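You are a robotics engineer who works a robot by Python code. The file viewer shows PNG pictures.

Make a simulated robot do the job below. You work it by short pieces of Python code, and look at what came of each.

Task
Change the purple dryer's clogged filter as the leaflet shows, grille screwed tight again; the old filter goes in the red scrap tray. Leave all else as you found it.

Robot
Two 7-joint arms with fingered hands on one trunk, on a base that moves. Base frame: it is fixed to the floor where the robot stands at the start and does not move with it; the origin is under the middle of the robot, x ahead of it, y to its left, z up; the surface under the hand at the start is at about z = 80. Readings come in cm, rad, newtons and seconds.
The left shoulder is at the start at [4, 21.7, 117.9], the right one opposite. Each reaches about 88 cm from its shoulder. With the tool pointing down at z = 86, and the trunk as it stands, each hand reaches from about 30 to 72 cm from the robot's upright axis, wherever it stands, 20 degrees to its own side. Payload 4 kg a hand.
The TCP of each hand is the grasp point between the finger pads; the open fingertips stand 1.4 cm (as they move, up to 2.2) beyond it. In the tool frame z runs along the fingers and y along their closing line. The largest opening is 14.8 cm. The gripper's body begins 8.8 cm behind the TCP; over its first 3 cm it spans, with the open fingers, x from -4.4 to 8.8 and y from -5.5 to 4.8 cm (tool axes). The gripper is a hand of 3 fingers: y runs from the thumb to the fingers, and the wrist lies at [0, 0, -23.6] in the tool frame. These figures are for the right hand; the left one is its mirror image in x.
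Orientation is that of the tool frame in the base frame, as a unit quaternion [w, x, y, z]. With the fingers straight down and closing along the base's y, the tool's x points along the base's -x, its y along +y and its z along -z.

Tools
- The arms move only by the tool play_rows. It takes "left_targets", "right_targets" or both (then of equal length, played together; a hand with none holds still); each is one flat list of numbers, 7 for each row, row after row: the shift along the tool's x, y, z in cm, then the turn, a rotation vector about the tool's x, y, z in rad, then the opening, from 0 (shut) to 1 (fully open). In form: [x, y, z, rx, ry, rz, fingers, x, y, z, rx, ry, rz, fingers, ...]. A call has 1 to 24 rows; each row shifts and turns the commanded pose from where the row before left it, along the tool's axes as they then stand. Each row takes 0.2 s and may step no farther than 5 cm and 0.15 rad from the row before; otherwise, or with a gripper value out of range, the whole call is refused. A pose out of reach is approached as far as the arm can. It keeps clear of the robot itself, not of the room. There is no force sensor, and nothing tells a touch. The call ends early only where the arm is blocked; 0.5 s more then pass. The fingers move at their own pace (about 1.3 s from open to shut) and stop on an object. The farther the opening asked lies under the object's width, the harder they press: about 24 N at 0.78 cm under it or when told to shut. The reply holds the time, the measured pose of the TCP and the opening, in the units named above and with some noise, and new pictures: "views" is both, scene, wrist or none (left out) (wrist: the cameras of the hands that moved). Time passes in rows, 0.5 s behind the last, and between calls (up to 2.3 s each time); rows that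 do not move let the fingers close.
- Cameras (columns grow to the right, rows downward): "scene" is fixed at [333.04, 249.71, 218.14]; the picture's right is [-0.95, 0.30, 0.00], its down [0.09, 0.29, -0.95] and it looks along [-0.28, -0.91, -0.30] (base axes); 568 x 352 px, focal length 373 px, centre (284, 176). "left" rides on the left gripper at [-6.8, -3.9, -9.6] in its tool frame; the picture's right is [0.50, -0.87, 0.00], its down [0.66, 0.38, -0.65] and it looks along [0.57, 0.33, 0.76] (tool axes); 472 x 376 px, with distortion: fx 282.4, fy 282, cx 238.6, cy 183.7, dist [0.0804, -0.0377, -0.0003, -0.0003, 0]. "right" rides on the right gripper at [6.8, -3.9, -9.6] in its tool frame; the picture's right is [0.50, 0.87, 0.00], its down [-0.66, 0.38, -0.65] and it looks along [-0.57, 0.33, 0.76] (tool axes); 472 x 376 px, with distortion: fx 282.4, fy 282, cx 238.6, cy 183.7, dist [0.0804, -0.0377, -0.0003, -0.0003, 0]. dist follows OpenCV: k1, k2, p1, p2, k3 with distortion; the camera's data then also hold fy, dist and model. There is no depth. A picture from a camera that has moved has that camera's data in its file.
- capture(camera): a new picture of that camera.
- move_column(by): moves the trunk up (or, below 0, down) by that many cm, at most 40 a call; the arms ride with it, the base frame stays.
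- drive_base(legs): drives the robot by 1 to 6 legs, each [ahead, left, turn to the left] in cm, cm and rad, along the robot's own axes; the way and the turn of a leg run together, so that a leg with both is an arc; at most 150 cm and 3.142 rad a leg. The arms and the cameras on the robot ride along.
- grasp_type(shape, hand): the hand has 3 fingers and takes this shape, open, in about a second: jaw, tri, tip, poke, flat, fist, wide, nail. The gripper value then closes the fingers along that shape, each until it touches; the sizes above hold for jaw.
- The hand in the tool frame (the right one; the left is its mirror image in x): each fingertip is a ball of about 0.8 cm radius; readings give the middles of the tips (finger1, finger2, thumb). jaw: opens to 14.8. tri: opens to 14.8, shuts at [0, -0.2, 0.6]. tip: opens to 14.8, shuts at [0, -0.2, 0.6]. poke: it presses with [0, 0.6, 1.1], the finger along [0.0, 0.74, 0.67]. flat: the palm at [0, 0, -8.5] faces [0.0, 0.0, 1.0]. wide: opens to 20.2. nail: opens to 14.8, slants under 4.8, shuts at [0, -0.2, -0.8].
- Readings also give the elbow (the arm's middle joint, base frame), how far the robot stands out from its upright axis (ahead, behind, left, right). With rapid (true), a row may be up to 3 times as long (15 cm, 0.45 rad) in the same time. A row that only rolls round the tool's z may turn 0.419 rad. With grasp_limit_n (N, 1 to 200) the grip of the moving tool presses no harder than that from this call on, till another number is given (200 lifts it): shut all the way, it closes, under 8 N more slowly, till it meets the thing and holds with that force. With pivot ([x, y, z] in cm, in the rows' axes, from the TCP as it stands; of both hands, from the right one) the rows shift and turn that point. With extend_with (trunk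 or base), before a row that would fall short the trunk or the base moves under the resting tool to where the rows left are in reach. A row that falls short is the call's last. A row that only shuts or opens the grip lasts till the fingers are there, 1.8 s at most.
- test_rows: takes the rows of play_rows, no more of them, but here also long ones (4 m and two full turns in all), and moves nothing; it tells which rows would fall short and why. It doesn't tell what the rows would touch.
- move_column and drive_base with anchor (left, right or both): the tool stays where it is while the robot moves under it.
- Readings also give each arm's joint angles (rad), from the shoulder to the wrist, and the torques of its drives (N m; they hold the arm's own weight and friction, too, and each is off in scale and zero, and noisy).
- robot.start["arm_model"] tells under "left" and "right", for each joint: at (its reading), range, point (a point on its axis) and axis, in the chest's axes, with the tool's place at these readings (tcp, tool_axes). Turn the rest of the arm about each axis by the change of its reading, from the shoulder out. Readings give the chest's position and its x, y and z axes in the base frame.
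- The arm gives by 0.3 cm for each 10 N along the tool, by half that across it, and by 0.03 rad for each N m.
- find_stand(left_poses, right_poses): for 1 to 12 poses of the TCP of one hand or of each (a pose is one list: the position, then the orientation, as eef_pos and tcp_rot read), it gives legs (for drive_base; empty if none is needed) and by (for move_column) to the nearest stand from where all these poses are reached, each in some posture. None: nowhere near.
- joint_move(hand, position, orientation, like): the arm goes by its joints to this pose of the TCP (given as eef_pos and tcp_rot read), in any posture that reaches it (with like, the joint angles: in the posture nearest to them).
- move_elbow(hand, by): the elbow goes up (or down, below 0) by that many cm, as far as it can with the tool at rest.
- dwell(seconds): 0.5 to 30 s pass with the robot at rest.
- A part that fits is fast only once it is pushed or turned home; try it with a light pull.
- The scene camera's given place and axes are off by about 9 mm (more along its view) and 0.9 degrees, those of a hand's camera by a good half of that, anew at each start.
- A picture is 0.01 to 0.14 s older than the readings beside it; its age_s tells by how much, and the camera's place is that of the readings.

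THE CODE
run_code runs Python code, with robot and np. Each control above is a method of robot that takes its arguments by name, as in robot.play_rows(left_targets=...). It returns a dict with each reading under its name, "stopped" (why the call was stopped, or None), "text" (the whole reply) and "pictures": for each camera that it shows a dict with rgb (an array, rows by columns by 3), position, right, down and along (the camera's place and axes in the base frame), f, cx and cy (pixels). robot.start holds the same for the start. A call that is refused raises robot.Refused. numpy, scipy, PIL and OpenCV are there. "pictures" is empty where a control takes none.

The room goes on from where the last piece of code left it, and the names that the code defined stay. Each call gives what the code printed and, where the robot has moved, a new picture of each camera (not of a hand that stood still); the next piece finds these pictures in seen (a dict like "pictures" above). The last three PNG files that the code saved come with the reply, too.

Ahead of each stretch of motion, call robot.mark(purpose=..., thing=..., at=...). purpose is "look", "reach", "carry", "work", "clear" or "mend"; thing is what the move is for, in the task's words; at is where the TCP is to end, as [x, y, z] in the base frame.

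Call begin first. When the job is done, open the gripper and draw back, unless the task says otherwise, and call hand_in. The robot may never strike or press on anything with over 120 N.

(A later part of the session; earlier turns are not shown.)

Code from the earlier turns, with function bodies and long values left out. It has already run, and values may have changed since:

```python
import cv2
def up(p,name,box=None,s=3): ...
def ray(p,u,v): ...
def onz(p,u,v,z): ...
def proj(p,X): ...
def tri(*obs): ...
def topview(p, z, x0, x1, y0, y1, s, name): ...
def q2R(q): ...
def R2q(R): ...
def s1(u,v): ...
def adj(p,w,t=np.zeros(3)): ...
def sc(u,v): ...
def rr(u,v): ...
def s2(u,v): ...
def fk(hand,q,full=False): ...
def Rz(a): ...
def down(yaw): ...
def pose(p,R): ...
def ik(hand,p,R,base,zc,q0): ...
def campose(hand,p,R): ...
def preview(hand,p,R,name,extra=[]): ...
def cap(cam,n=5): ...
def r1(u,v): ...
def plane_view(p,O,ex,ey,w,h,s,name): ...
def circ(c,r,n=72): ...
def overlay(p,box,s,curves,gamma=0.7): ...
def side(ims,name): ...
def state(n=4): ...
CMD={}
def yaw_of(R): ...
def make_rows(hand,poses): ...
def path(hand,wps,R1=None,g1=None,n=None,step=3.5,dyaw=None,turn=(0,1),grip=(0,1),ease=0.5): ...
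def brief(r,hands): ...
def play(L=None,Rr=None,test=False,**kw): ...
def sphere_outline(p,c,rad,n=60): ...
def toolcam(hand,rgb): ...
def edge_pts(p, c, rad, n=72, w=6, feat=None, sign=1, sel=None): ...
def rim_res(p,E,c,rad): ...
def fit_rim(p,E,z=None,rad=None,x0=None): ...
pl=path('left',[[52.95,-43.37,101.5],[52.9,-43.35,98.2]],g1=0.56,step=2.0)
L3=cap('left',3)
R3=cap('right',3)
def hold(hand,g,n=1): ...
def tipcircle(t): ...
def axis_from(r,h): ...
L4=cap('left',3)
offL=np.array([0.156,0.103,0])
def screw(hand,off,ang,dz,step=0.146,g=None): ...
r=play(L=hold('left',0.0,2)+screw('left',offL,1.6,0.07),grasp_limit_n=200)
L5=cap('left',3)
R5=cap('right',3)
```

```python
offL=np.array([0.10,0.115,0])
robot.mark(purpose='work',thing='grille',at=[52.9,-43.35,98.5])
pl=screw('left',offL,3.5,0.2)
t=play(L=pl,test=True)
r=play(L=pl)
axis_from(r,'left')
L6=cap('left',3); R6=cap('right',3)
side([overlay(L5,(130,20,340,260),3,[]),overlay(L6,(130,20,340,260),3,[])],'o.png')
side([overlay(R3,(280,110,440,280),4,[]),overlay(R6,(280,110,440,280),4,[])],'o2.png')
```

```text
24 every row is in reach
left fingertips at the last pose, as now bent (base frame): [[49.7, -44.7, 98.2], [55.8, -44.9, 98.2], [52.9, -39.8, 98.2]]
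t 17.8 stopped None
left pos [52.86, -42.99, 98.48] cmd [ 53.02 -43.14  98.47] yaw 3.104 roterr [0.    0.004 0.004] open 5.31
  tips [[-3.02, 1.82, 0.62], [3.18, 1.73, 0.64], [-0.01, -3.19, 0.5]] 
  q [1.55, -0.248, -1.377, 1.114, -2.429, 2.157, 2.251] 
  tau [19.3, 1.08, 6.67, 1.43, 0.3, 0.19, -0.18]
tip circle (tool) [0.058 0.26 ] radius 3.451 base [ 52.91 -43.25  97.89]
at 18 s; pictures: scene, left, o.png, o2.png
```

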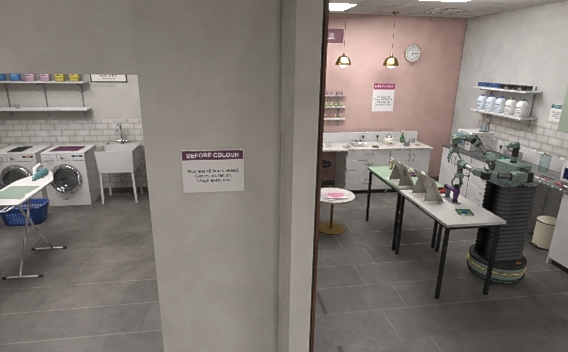

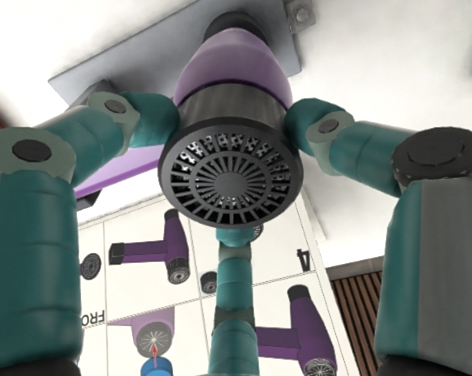

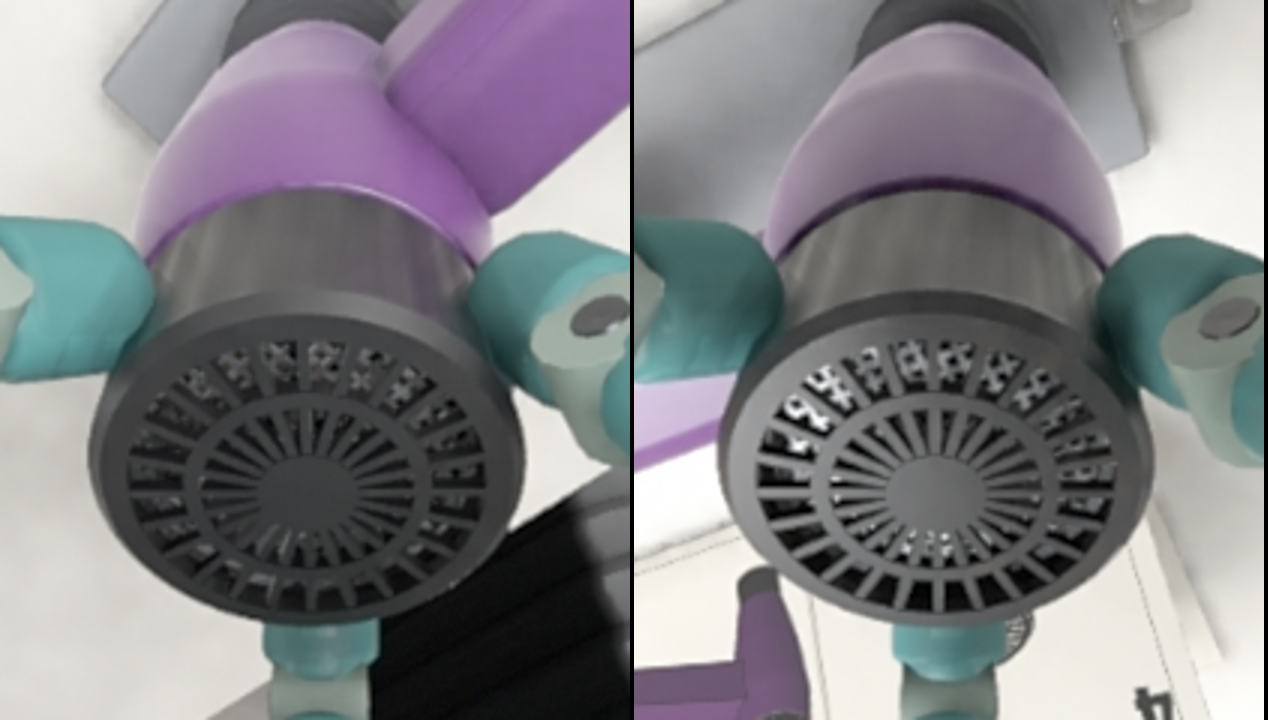

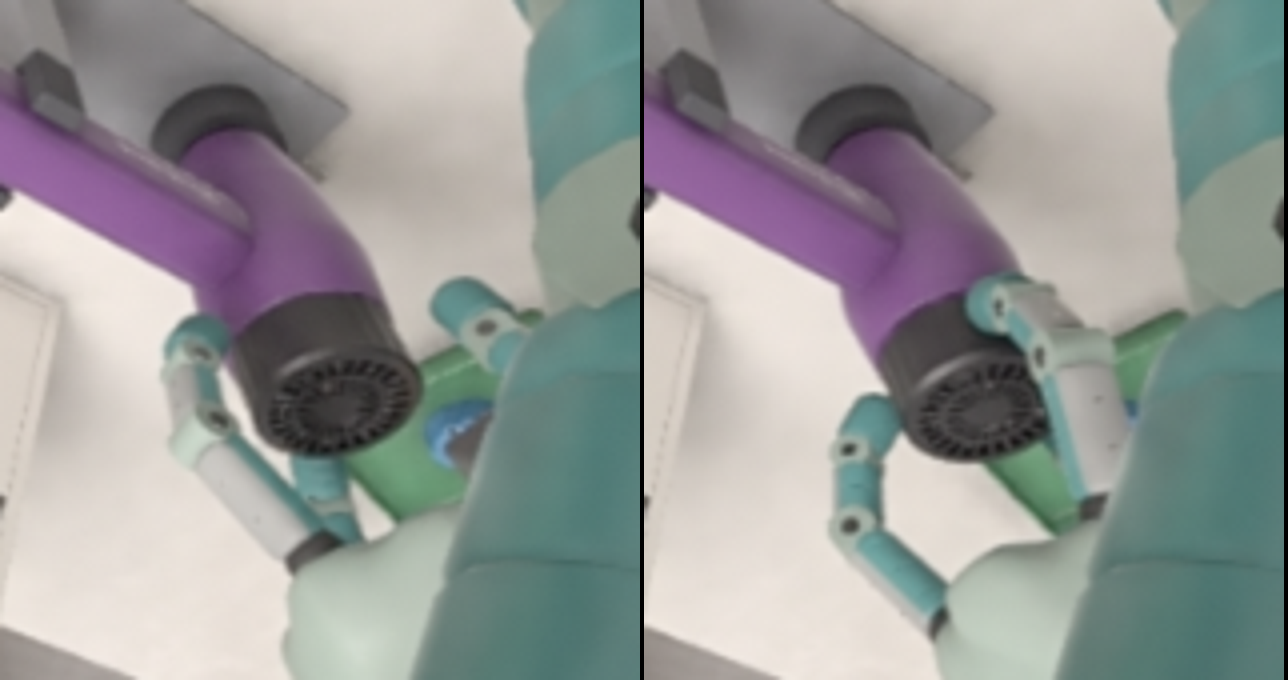

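```python
offL=np.array([0.07,0.2,0])
robot.mark(purpose='work',thing='grille',at=[53.0,-43.2,98.9])
pl=screw('left',offL,0.58,0.04)
p_,R_,g_=pl[-1]; pl+=[(p_+[0,0,0.2],R_,g_),(p_+[0,0,0.4],R_,g_)]
r=play(L=pl)
axis_from(r,'left')
L7=cap('left',3); R7=cap('right',3)
side([overlay(L6,(130,0,340,240),3,[]),overlay(L7,(130,0,340,240),3,[])],'o.png')
side([overlay(R6,(230,90,420,250),4,[]),overlay(R7,(230,90,420,250),4,[])],'o2.png')
def shift(a,b,box):
    A=np.asarray(a['rgb']).astype(np.float32).mean(2)[box[1]:box[3],box[0]:box[2]]; B=np.asarray(b['rgb']).astype(np.float32).mean(2)[box[1]:box[3],box[0]:box[2]]
    W=np.eye(2,3,dtype=np.float32); cc,W=cv2.findTransformECC(A,B,W,cv2.MOTION_TRANSLATION,(3,100,1e-6),None,3); return W[:,2].round(2),round(cc,3)
for nm,b in(('R5',R5),('R6',R6),('R7',R7)): print(nm,'battery',shift(R3,b,(235,102,268,150)),'barrel',shift(R3,b,(322,150,345,185)),'tray',shift(R3,b,(170,40,255,95)))
```

```text
t 19.4 stopped None
left pos [52.6, -43.18, 98.83] cmd [ 52.92 -43.21  98.91] yaw -2.605 roterr [-0.001  0.002 -0.002] open 5.31
  tips [[-3.02, 1.82, 0.62], [3.18, 1.73, 0.64], [-0.01, -3.19, 0.5]] 
  q [1.518, -0.258, -1.312, 1.112, -2.541, 2.239, 2.773] 
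  tau [20.64, 0.78, 7.44, 2.06, 0.15, 0.38, -0.24]
tip circle (tool) [0.058 0.26 ] radius 3.451 base [ 52.78 -43.37  98.24]
R5 battery (array([0.29, 0.59], dtype=float32), 0.998) barrel (array([0.7 , 0.65], dtype=float32), 0.987) tray (array([ 0.05, -0.02], dtype=float32), 1.0)
R6 battery (array([0.22, 0.77], dtype=float32), 0.998) barrel (array([ 0.56, -0.04], dtype=float32), 0.977) tray (array([ 0.1 , -0.07], dtype=float32), 0.999)
R7 battery (array([0.1 , 1.27], dtype=float32), 0.99) barrel (array([1.01, 0.95], dtype=float32), 0.984) tray (array([0.17, 0.02], dtype=float32), 0.996)
at 19 s; pictures: scene, left, o.png, o2.png
```

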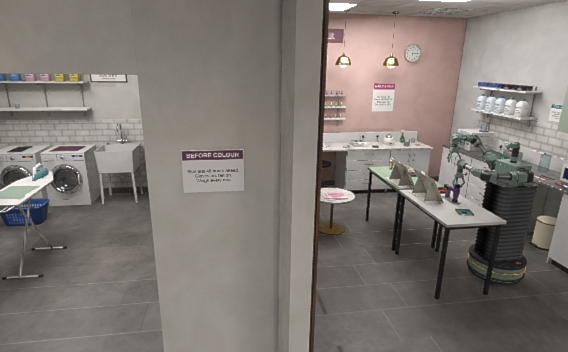

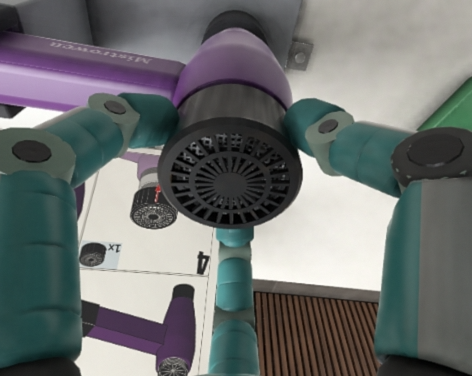

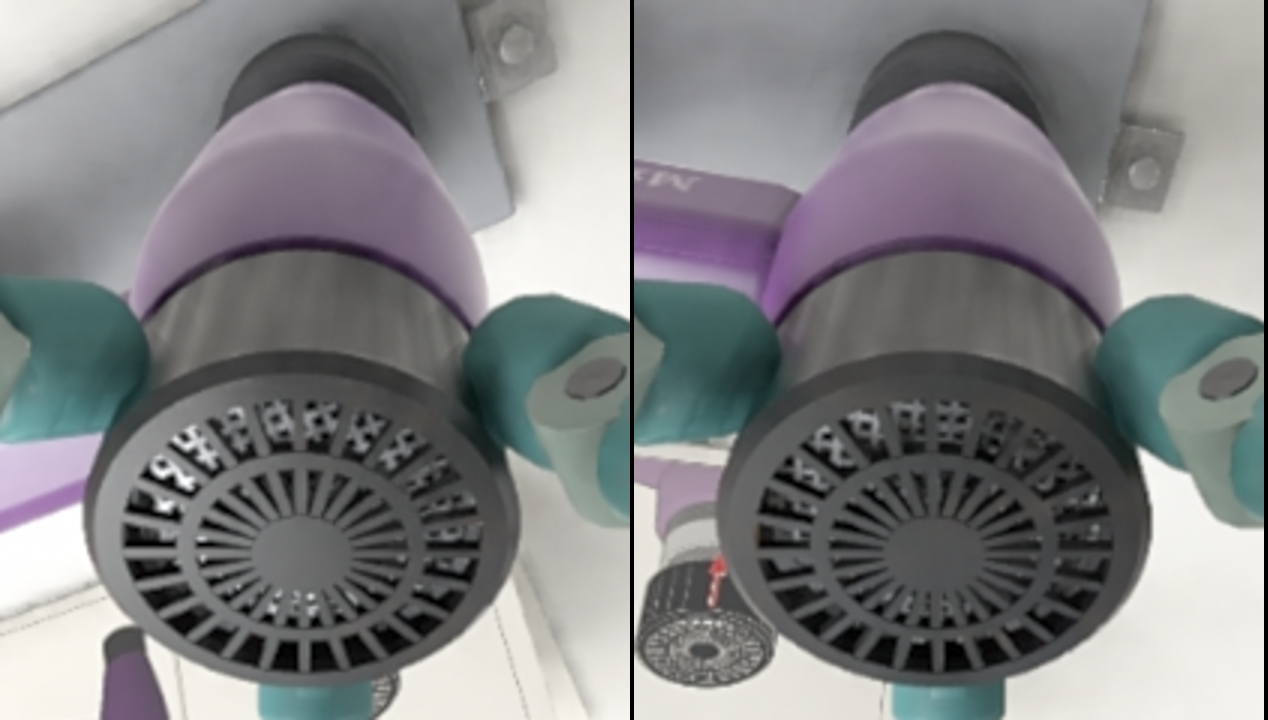

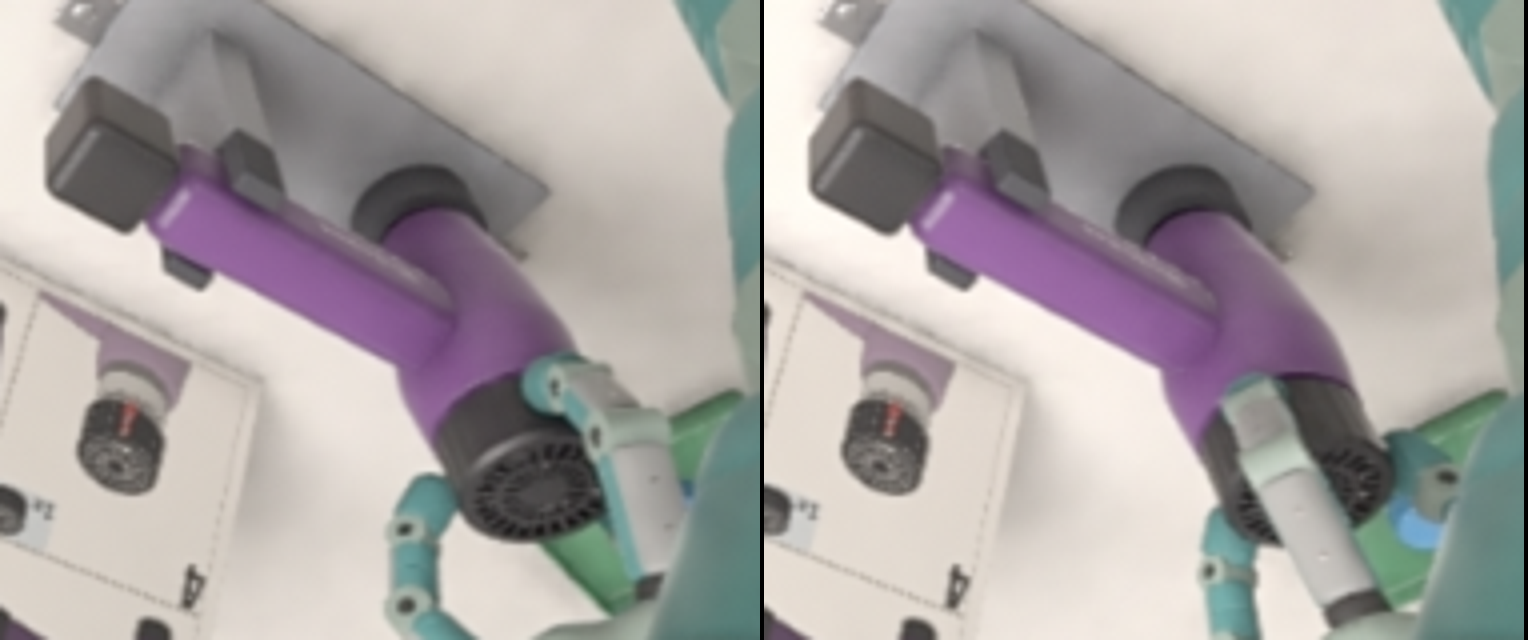

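```python
def roll(hand,ang,p=None,g=None,step=0.41):
    c=CMD[hand]; n=int(np.ceil(abs(ang)/step)); p=c['p'] if p is None else p
    return [(np.array(p),Rz(ang*i/n)@c['R'],c['g'] if g is None else g) for i in range(1,n+1)]
robot.mark(purpose='work',thing='grille',at=[53.05,-43.25,98.55])
c=CMD['left']; p1=c['p']-[0,0,0.36]; p2=np.array([53.08,-43.27,p1[2]])
pl=[(p1,c['R'],0.0),(p1,c['R'],0.55),(p2,c['R'],0.55)]+roll('left',-5.7,p=p2,g=0.55)
play(L=pl,test=True)
r=play(L=pl)
L8=cap('left',3); R8=cap('right',3)
for nm,b in(('R8',R8),): print(nm,'battery',shift(R3,b,(235,102,268,150)),'barrel',shift(R3,b,(322,150,345,185)),'tray',shift(R3,b,(170,40,255,95)))
side([overlay(L3,(130,0,340,240),3,[]),overlay(L8,(130,0,340,240),3,[])],'o.png')
```

```text
17 every row is in reach
left fingertips at the last pose, as now bent (base frame): [[53.2, -46.7, 98.1], [55.8, -41.2, 98.2], [50.0, -41.8, 98.3]]
t 24.1 stopped None
left pos [52.75, -43.19, 98.63] cmd [ 53.08 -43.27  98.55] yaw -2.020 roterr [ 0.002 -0.003  0.   ] open 8.1
  tips [[-4.18, 2.47, 0.63], [4.13, 2.5, 0.61], [-0.04, -4.83, 0.65]] 
  q [1.808, -0.258, -1.791, 1.1, -1.768, 1.717, -2.688] 
  tau [16.87, 5.06, 5.56, -0.98, 0.23, 0.05, -0.16]
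R8 battery (array([0.02, 0.66], dtype=float32), 0.999) barrel (array([0.53, 0.18], dtype=float32), 0.984) tray (array([0.03, 0.03], dtype=float32), 1.0)
at 24 s; pictures: scene, left, o.png
```

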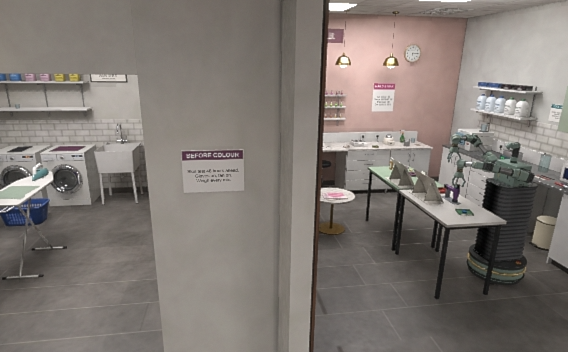

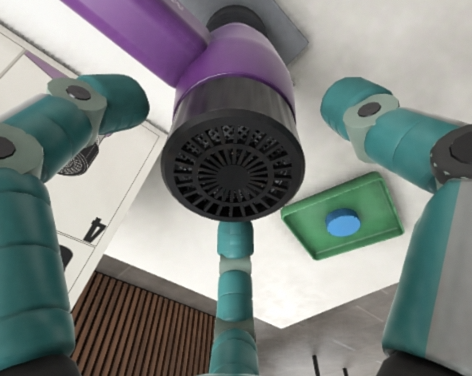

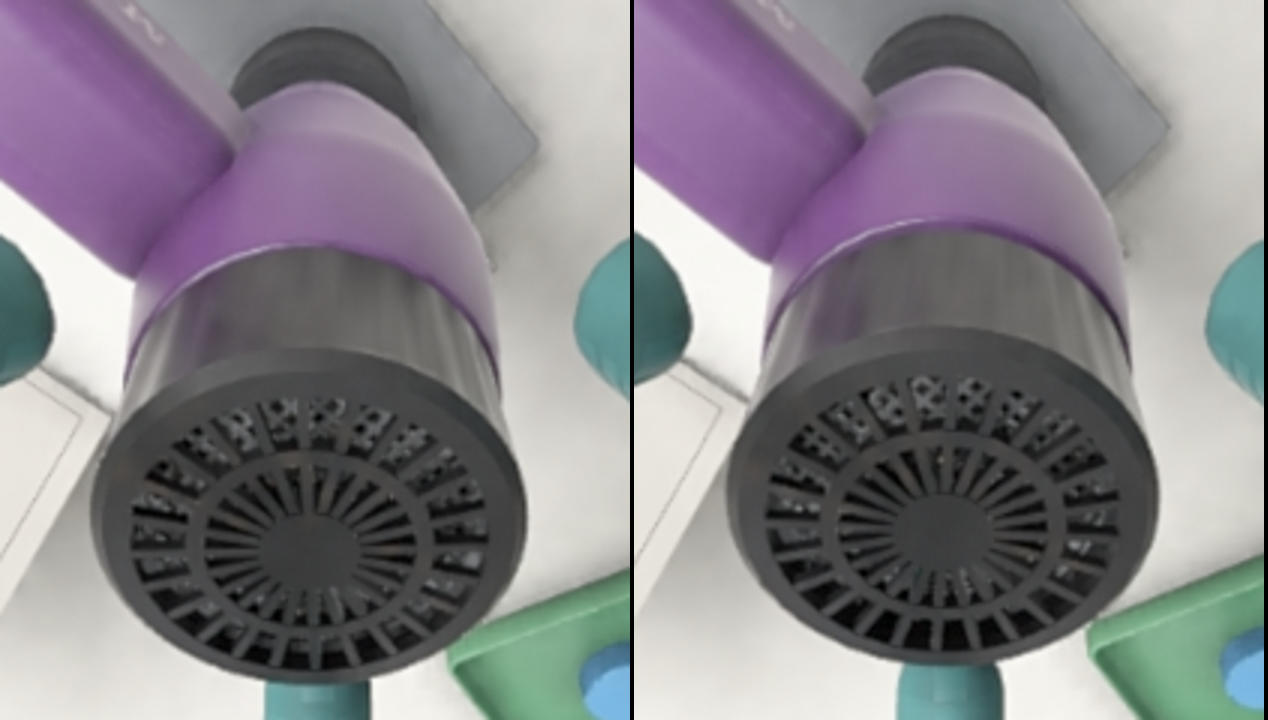

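```python
robot.mark(purpose='work',thing='grille',at=[53.05,-43.25,98.8])
r=play(L=hold('left',0.0),grasp_limit_n=16)
c_,rad,w=axis_from(r,'left')
offL=np.array([*c_,0])
L9=cap('left',3)
r=play(L=screw('left',offL,3.3,0.26))
axis_from(r,'left')
L10=cap('left',3); R10=cap('right',3)
for nm,b in(('R10',R10),): print(nm,'battery',shift(R3,b,(235,102,268,150)),'barrel',shift(R3,b,(322,150,345,185)),'tray',shift(R3,b,(170,40,255,95)))
side([overlay(L9,(130,0,340,240),3,[]),overlay(L10,(130,0,340,240),3,[])],'o.png')
```

```text
t 26.2 stopped None
left pos [52.77, -43.28, 98.74] cmd [ 53.08 -43.27  98.55] yaw -2.017 roterr [ 0.003 -0.001  0.003] open 5.55
  tips [[-3.09, 1.81, 0.65], [2.91, 1.72, 0.48], [0.02, -3.41, 0.49]] 
  q [1.806, -0.257, -1.791, 1.101, -1.768, 1.717, -2.684] 
  tau [19.51, 3.78, 6.32, -1.21, 0.15, 0.14, -0.13]
tip circle (tool) [-0.116  0.046] radius 3.458 base [ 52.76 -43.4   98.2 ]
t 31.4 stopped None
left pos [52.83, -43.53, 98.92] cmd [ 53.08 -43.52  98.81] yaw 1.281 roterr [0.003 0.002 0.001] open 5.54
  tips [[-3.09, 1.81, 0.65], [2.91, 1.72, 0.48], [0.02, -3.41, 0.49]] 
  q [1.695, -0.255, -1.599, 1.08, -2.058, 1.916, 0.546] 
  tau [19.7, 2.77, 7.77, 0.29, 0.05, -0.17, -0.17]
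tip circle (tool) [-0.116  0.046] radius 3.458 base [ 52.82 -43.4   98.38]
R10 battery (array([-0.09,  0.51], dtype=float32), 0.999) barrel (array([ 0.24, -0.03], dtype=float32), 0.952) tray (array([ 0.13, -0.1 ], dtype=float32), 0.998)
at 31 s; pictures: scene, left, o.png
```

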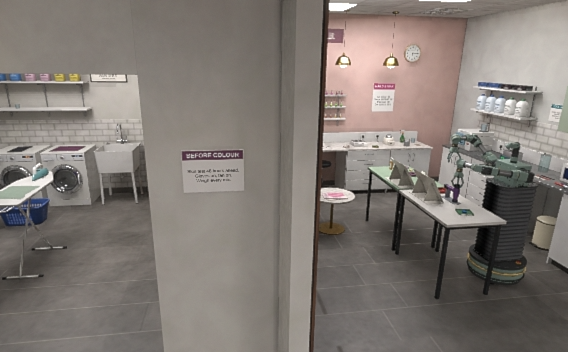

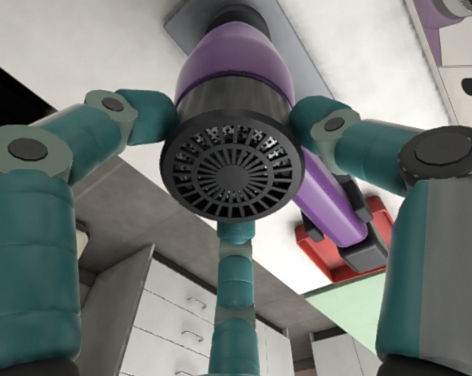

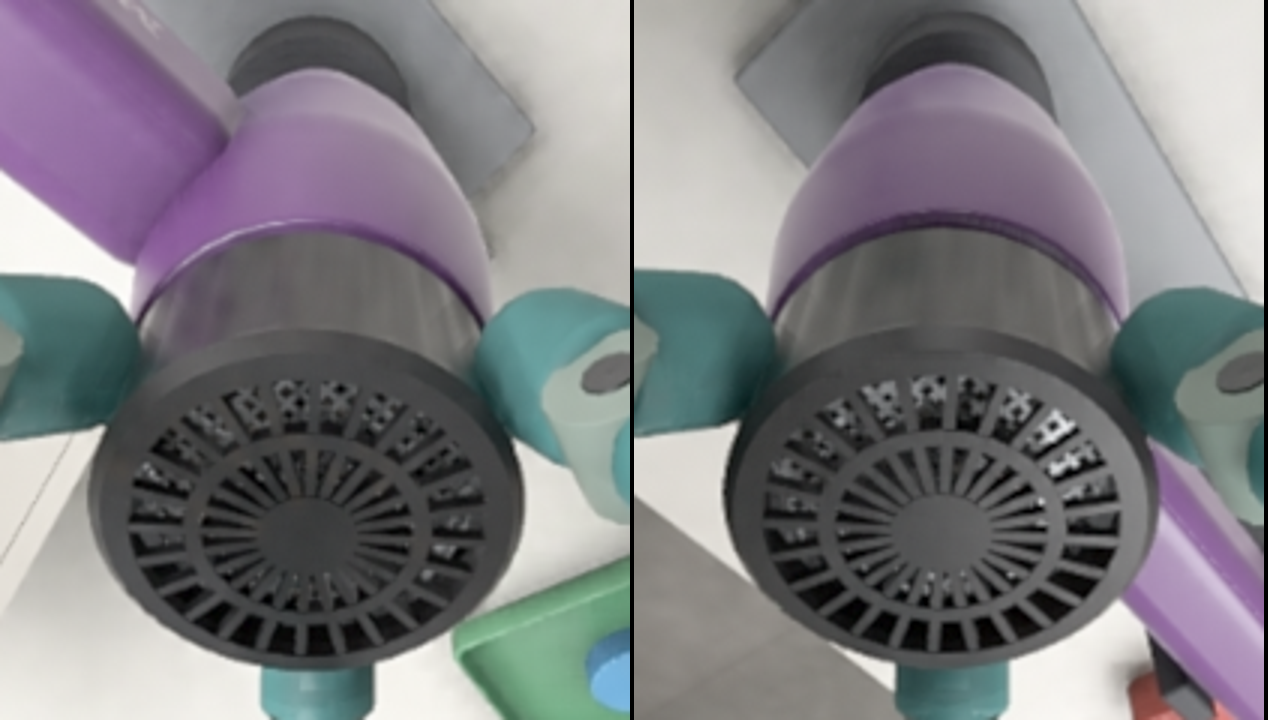

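```python
robot.mark(purpose='work',thing='grille',at=[53.0,-43.3,99.4])
pl=screw('left',offL,2.2,0.18)
p_,R_,g_=pl[-1]; pl+=[(p_+[0,0,0.2],R_,g_),(p_+[0,0,0.45],R_,g_)]
r=play(L=pl)
axis_from(r,'left')
L11=cap('left',3); R11=cap('right',3)
for nm,b in(('R11',R11),): print(nm,'battery',shift(R3,b,(235,102,268,150)),'barrel',shift(R3,b,(322,150,345,185)),'tray',shift(R3,b,(170,40,255,95)))
side([overlay(L10,(130,0,340,240),3,[]),overlay(L11,(130,0,340,240),3,[])],'o.png')
side([overlay(R8,(280,110,440,280),4,[]),overlay(R11,(280,110,440,280),4,[])],'o2.png')
```

```text
t 35.3 stopped None
left pos [52.96, -43.36, 99.36] cmd [ 53.16 -43.31  99.44] yaw -2.800 roterr [0.004 0.001 0.003] open 5.49
  tips [[-3.08, 1.68, 0.61], [2.94, 1.65, 0.62], [0.02, -3.41, 0.49]] 
  q [1.569, -0.262, -1.363, 1.082, -2.443, 2.187, 2.599] 
  tau [20.56, 1.43, 7.43, 1.63, 0.21, 0.29, -0.23]
tip circle (tool) [-0.078  0.019] radius 3.431 base [ 52.89 -43.4   98.79]
R11 battery (array([0.11, 1.66], dtype=float32), 0.999) barrel (array([0.19, 0.85], dtype=float32), 0.897) tray (array([0.09, 0.02], dtype=float32), 0.998)
at 35 s; pictures: scene, left, o.png, o2.png
```

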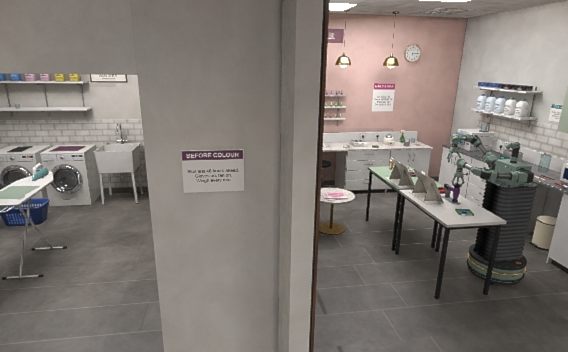

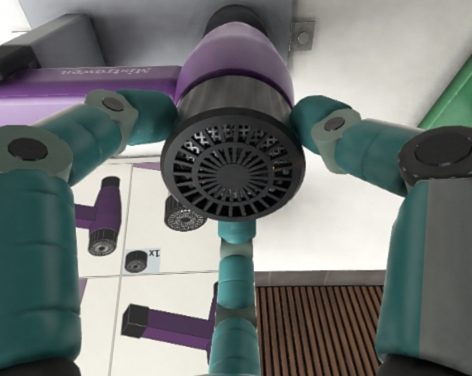

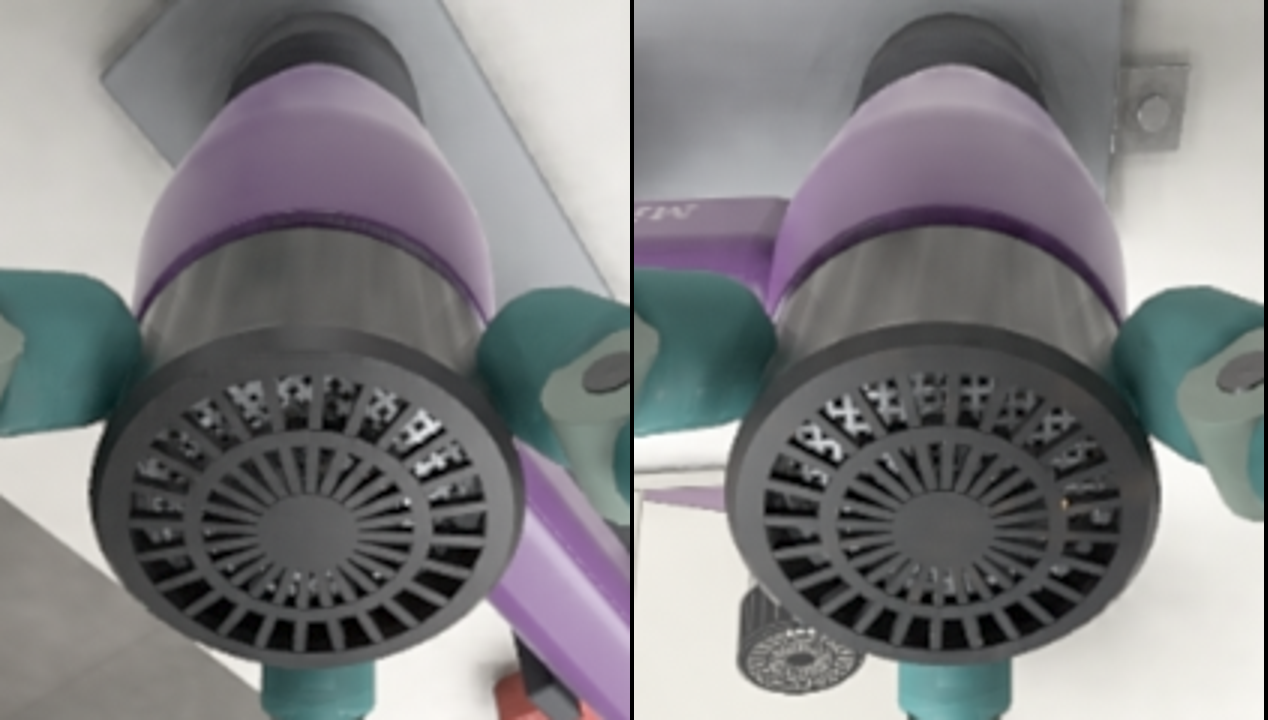

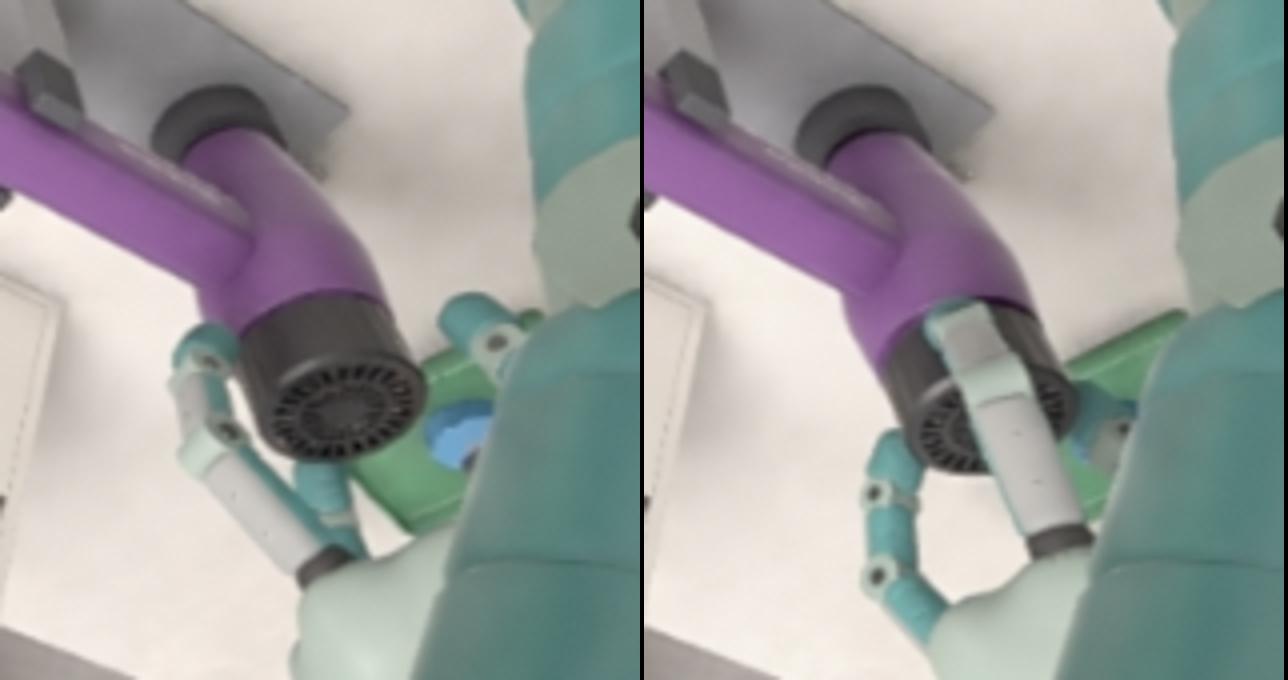

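```python
robot.mark(purpose='work',thing='grille',at=[53.0,-43.33,98.85])
c=CMD['left']; p1=c['p']-[0,0,0.56]; p2=np.array([53.02,-43.36,p1[2]-0.05])
pl=[(p1,c['R'],0.0),(p1,c['R'],0.55),(p2,c['R'],0.55)]+roll('left',-5.6,p=p2,g=0.55)
r=play(L=pl)
L12=cap('left',3); R12=cap('right',3)
for nm,b in(('R12',R12),): print(nm,'battery',shift(R3,b,(235,102,268,150)),'barrel',shift(R3,b,(322,150,345,185)),'tray',shift(R3,b,(170,40,255,95)))
r=play(L=hold('left',0.0))
c_,rad,w=axis_from(r,'left')
L13=cap('left',3)
side([overlay(L12,(130,0,340,240),3,[]),overlay(L13,(130,0,340,240),3,[])],'o.png')
side([overlay(R3,(290,140,400,250),6,[]),overlay(R12,(290,140,400,250),6,[])],'o2.png')
```

```text
t 39.9 stopped None
left pos [52.77, -43.26, 99.05] cmd [ 53.02 -43.36  98.83] yaw -2.119 roterr [0.004 0.    0.001] open 8.06
  tips [[-4.18, 2.36, 0.64], [4.21, 2.31, 0.58], [-0.09, -4.89, 0.6]] 
  q [1.82, -0.265, -1.805, 1.089, -1.744, 1.714, -2.794] 
  tau [17.85, 3.55, 5.54, -1.48, 0.19, 0.05, -0.23]
R12 battery (array([0.14, 0.65], dtype=float32), 0.999) barrel (array([ 0.57, -0.02], dtype=float32), 0.994) tray (array([ 0.02, -0.03], dtype=float32), 1.0)
t 41.5 stopped None
left pos [52.77, -43.26, 99.01] cmd [ 53.02 -43.36  98.83] yaw -2.118 roterr [ 0.005 -0.002  0.002] open 5.36
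  tips [[-3.01, 1.72, 0.59], [2.99, 1.76, 0.53], [0.04, -3.42, 0.68]] 
  q [1.819, -0.265, -1.805, 1.089, -1.744, 1.716, -2.791] 
  tau [17.72, 2.9, 6.21, -0.65, 0.2, 0.05, -0.15]
tip circle (tool) [0.001 0.032] radius 3.452 base [ 52.8  -43.27  98.41]
at 42 s; pictures: scene, left, o.png, o2.png
```

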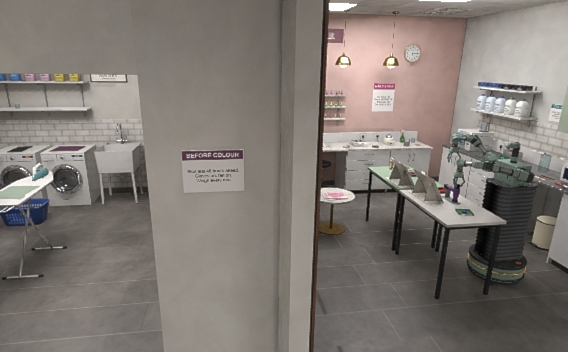

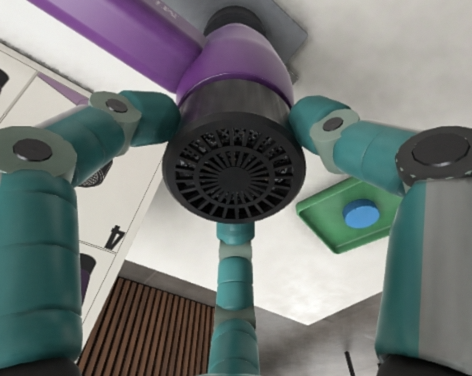

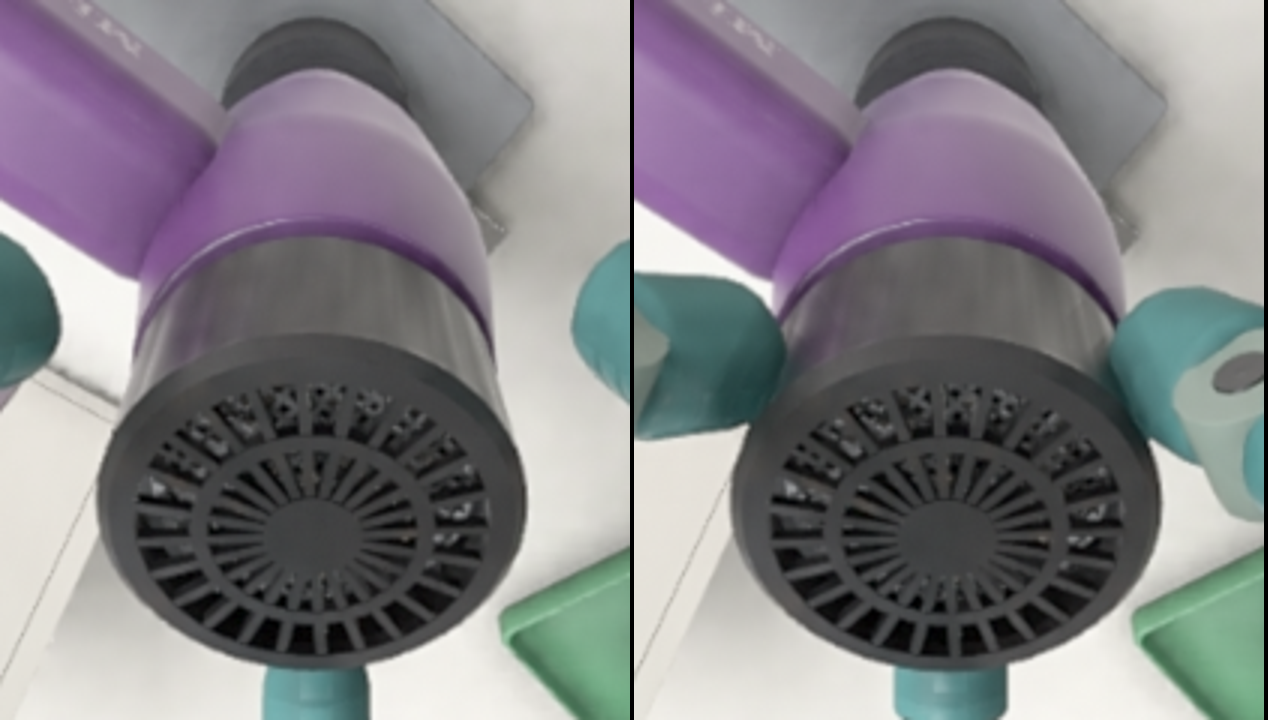

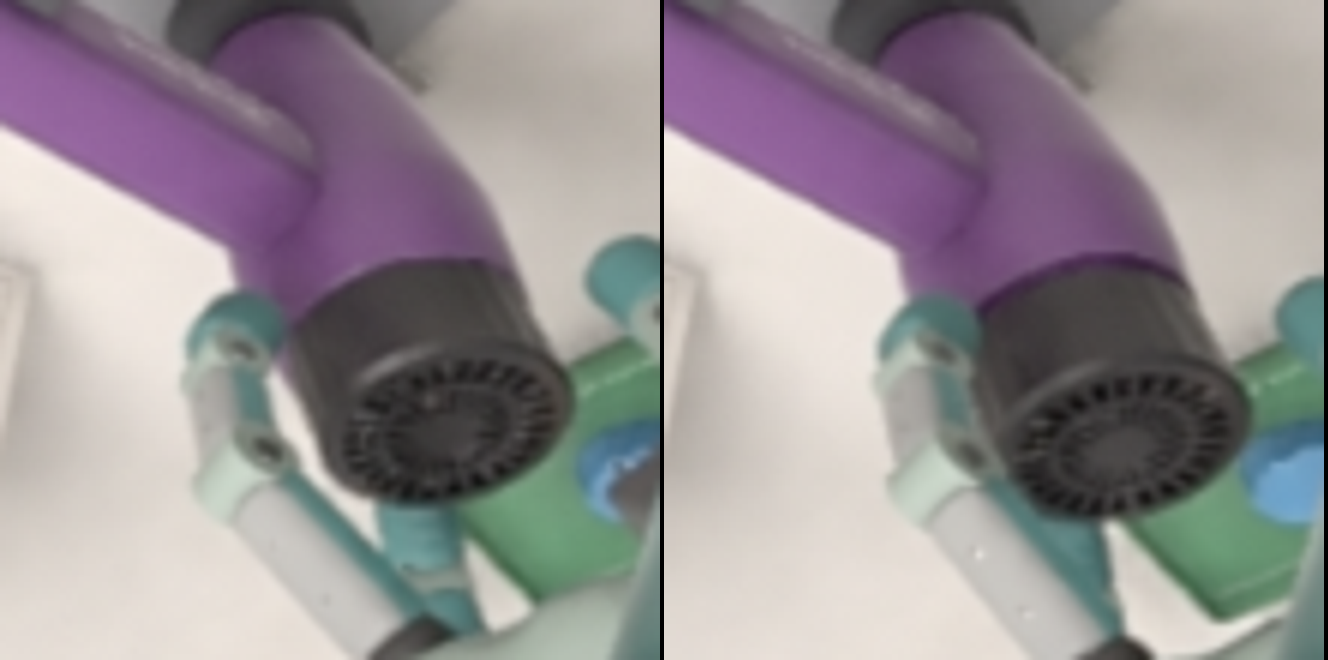

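```python
offL=np.array([0.0,0.03,0])
robot.mark(purpose='work',thing='grille',at=[53.0,-43.35,99.5])
pl=screw('left',offL,5.65,0.28)
p_,R_,g_=pl[-1]; pl+=[(p_+[0,0,0.2],R_,g_),(p_+[0,0,0.45],R_,g_)]
r=play(L=pl)
axis_from(r,'left')
L14=cap('left',3); R14=cap('right',3)
for nm,b in(('R14',R14),): print(nm,'battery',shift(R3,b,(235,102,268,150)),'barrel',shift(R3,b,(322,150,345,185)),'tray',shift(R3,b,(170,40,255,95)))
side([overlay(L11,(130,0,340,240),3,[]),overlay(L14,(130,0,340,240),3,[])],'o.png')
side([overlay(R12,(290,140,400,250),6,[]),overlay(R14,(290,140,400,250),6,[])],'o2.png')
```

```text
t 51.4 stopped None
left pos [52.82, -43.33, 99.88] cmd [ 53.03 -43.35  99.56] yaw -2.757 roterr [ 0.007  0.004 -0.004] open 5.39
  tips [[-2.97, 1.74, 0.6], [3.03, 1.87, 0.65], [-0.01, -3.21, 0.49]] 
  q [1.581, -0.265, -1.37, 1.075, -2.424, 2.183, 2.644] 
  tau [17.96, 0.8, 5.65, 0.67, 0.18, -0.11, -0.22]
tip circle (tool) [0.065 0.195] radius 3.406 base [ 52.95 -43.48  99.3 ]
R14 battery (array([0.07, 0.72], dtype=float32), 0.999) barrel (array([ 0.23, -0.14], dtype=float32), 0.958) tray (array([0.02, 0.01], dtype=float32), 1.0)
at 51 s; pictures: scene, left, o.png, o2.png
```

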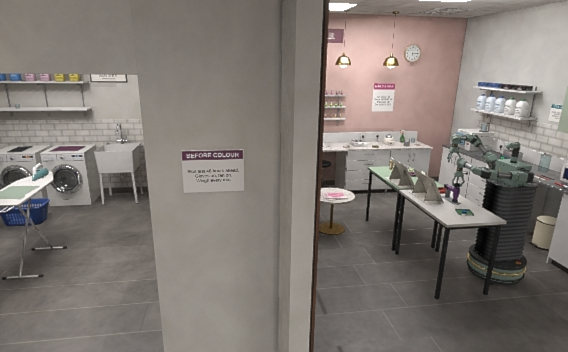

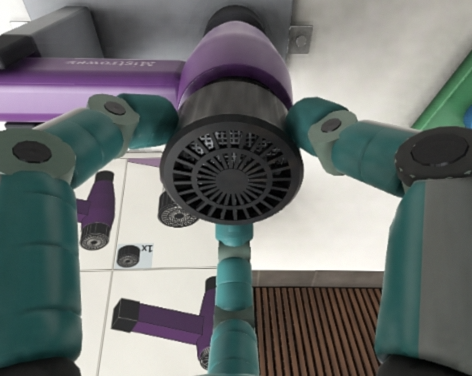

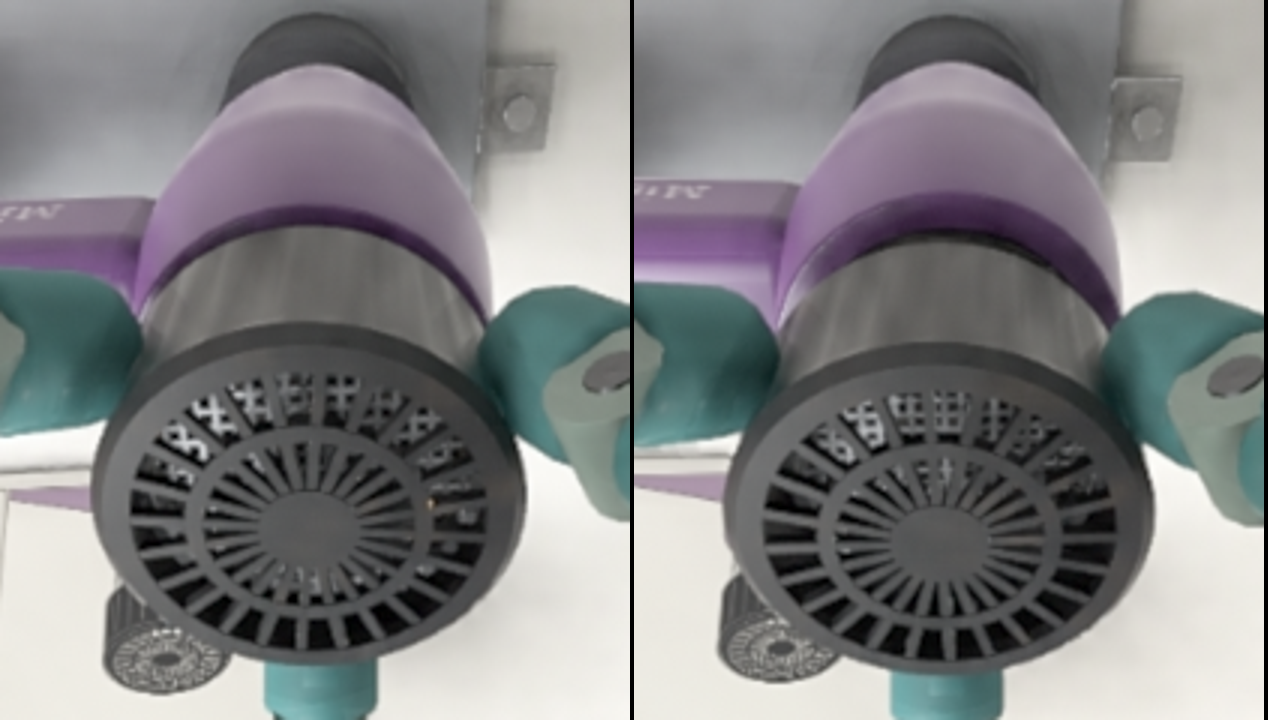

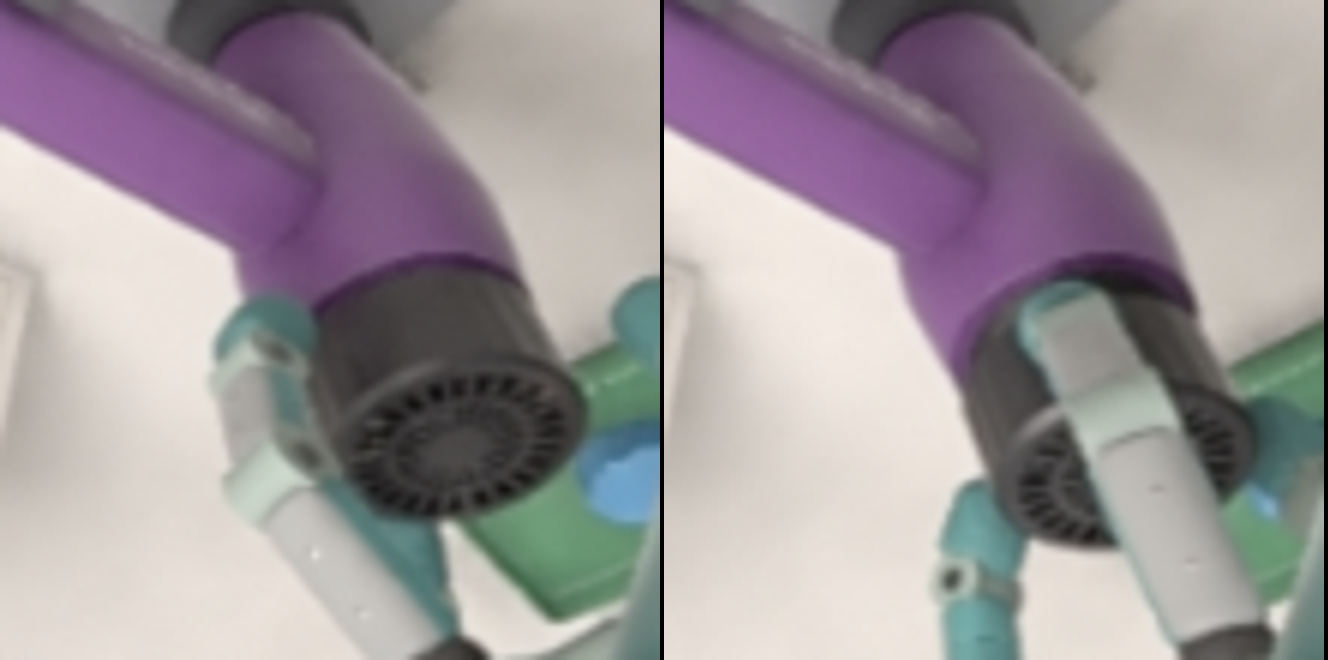

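```python
GR_FREE=dict(p=CMD['left']['p'].copy(),R=CMD['left']['R'].copy(),meas=r['left_eef_pos'],q=r['left_joint angles'])
robot.mark(purpose='carry',thing='grille',at=[53.0,-43.35,104.5])
r=play(L=path('left',[CMD['left']['p']+[0,0,5.0]],step=1.0))
L15=cap('left',4); R15=cap('right',5)
side([overlay(L15,(130,0,340,240),4,[]),overlay(R15,(290,140,410,280),6,[])],'o.png')
```

```text
t 53.2 stopped None
left pos [52.82, -43.23, 104.81] cmd [ 53.03 -43.35 104.56] yaw -2.757 roterr [ 0.007  0.004 -0.004] open 5.39
  tips [[-2.97, 1.74, 0.6], [3.01, 1.85, 0.66], [-0.01, -3.21, 0.49]] 
  q [1.689, -0.274, -1.356, 1.03, -2.372, 2.244, 2.59] 
  tau [17.78, 2.11, 5.78, 0.82, 0.23, 0.02, -0.32]
at 53 s; pictures: scene, left, o.png
```

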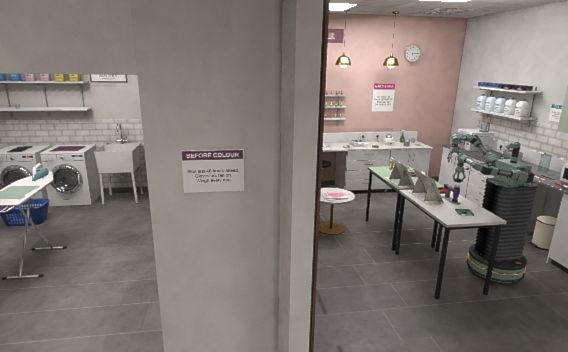

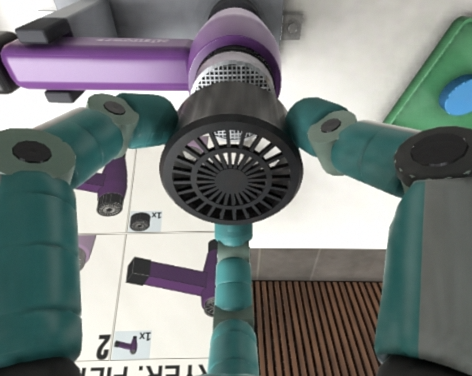

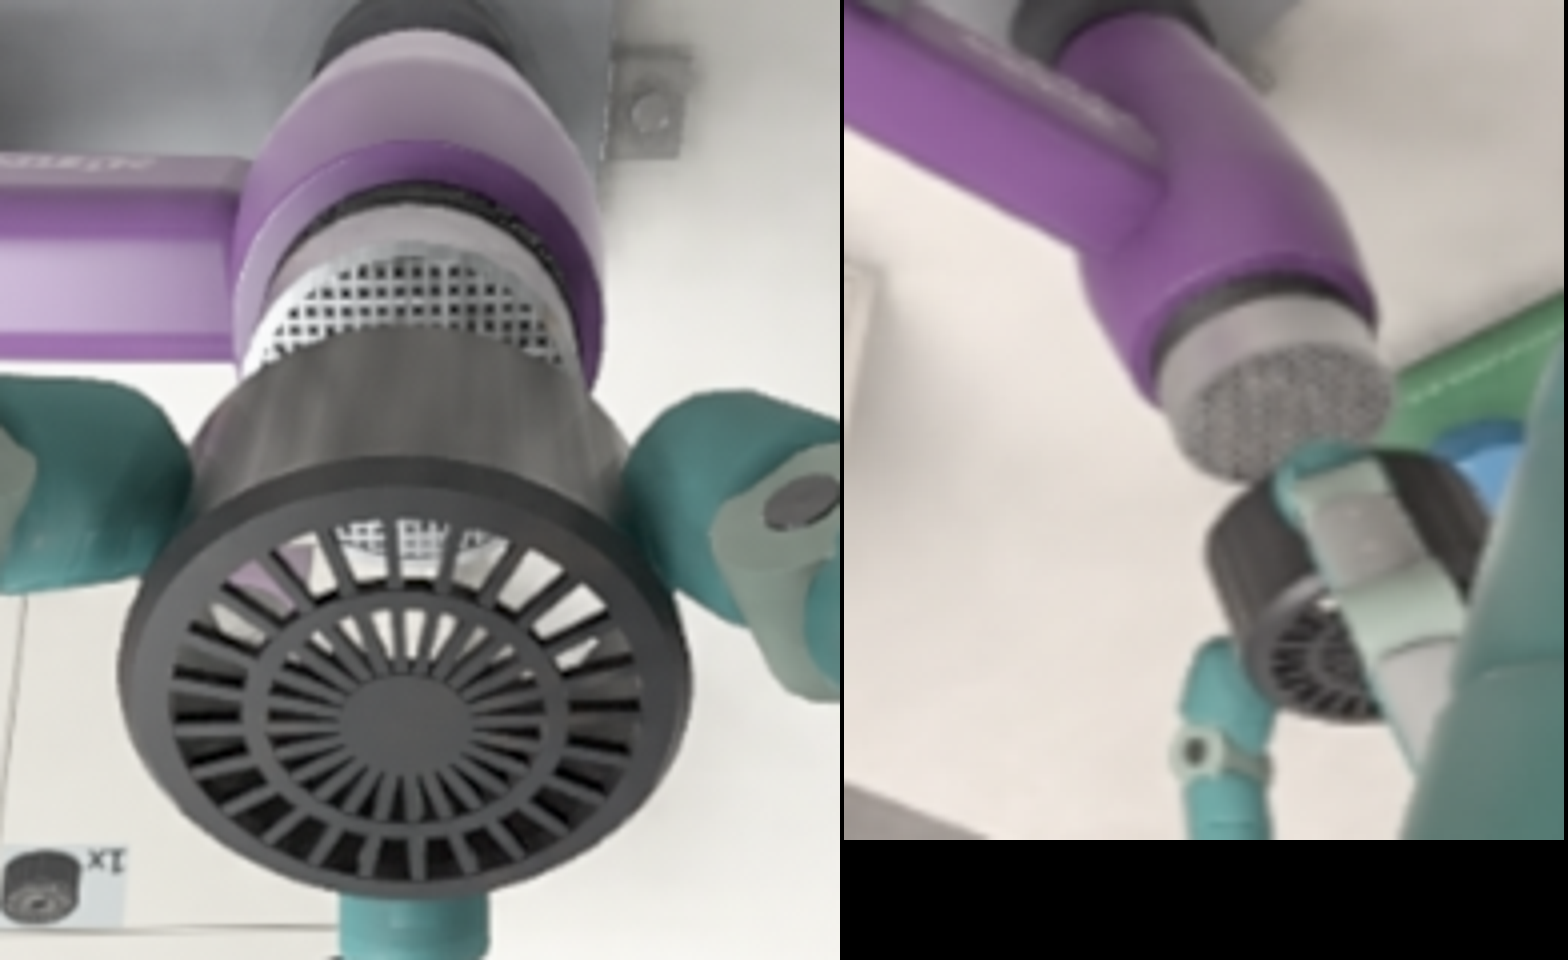

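```python
Rr0=CMD['right']['R']; yR=-0.12
D=np.array([53.0,-43.4])
chain=[([*D,105],down(yR),.55),([*D,97],down(yR),.55),([*D,102],down(yR),0),([50,-28,101],down(yR),0),([50,-28,81.5],down(yR),0),([50,-29,101],down(yR),.5),([*D,102],down(yR),.5),([*D,97],down(yR),0),([*D,102],down(yR),0),([44.5,-75.5,98],down(yR),0),([44.5,-75.5,83],down(yR),0),([44.5,-75,104],down(yR),0),([55,-40,105],down(yR),0),([65,-17.3,92],down(yR),0),([65,-17.3,81.5],down(yR),0),([62,-24,102],down(yR),0),([*D,102],down(yR),0)]
t=play(Rr=chain,test=True)
t=play(L=[(np.array([47,4,107.]),CMD['left']['R'],0)],test=True)
```

```text
17 right hand would fall short: row 1, 2, 3, 4, 5, 6, 7, 8, 9, 10, 13, 14, 15, 16, 17 (row 1: the arm would meet the other arm; short by 10.0 cm and 0.0 rad; the last pose is in reach with the trunk moved by -25.0 cm; with extend_with the robot looks for a place from which the rows are in reach)
right fingertips at the last pose, as now bent (base frame): [[46.5, -38.4, 101.5], [60.6, -40.1, 101.5], [52.1, -51.5, 101.5]]
1 every row is in reach
left fingertips at the last pose, as now bent (base frame): [[44.7, 1.2, 106.8], [50.3, 3.4, 106.8], [45.5, 7.1, 106.9]]
at 53 s; pictures: scene
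```

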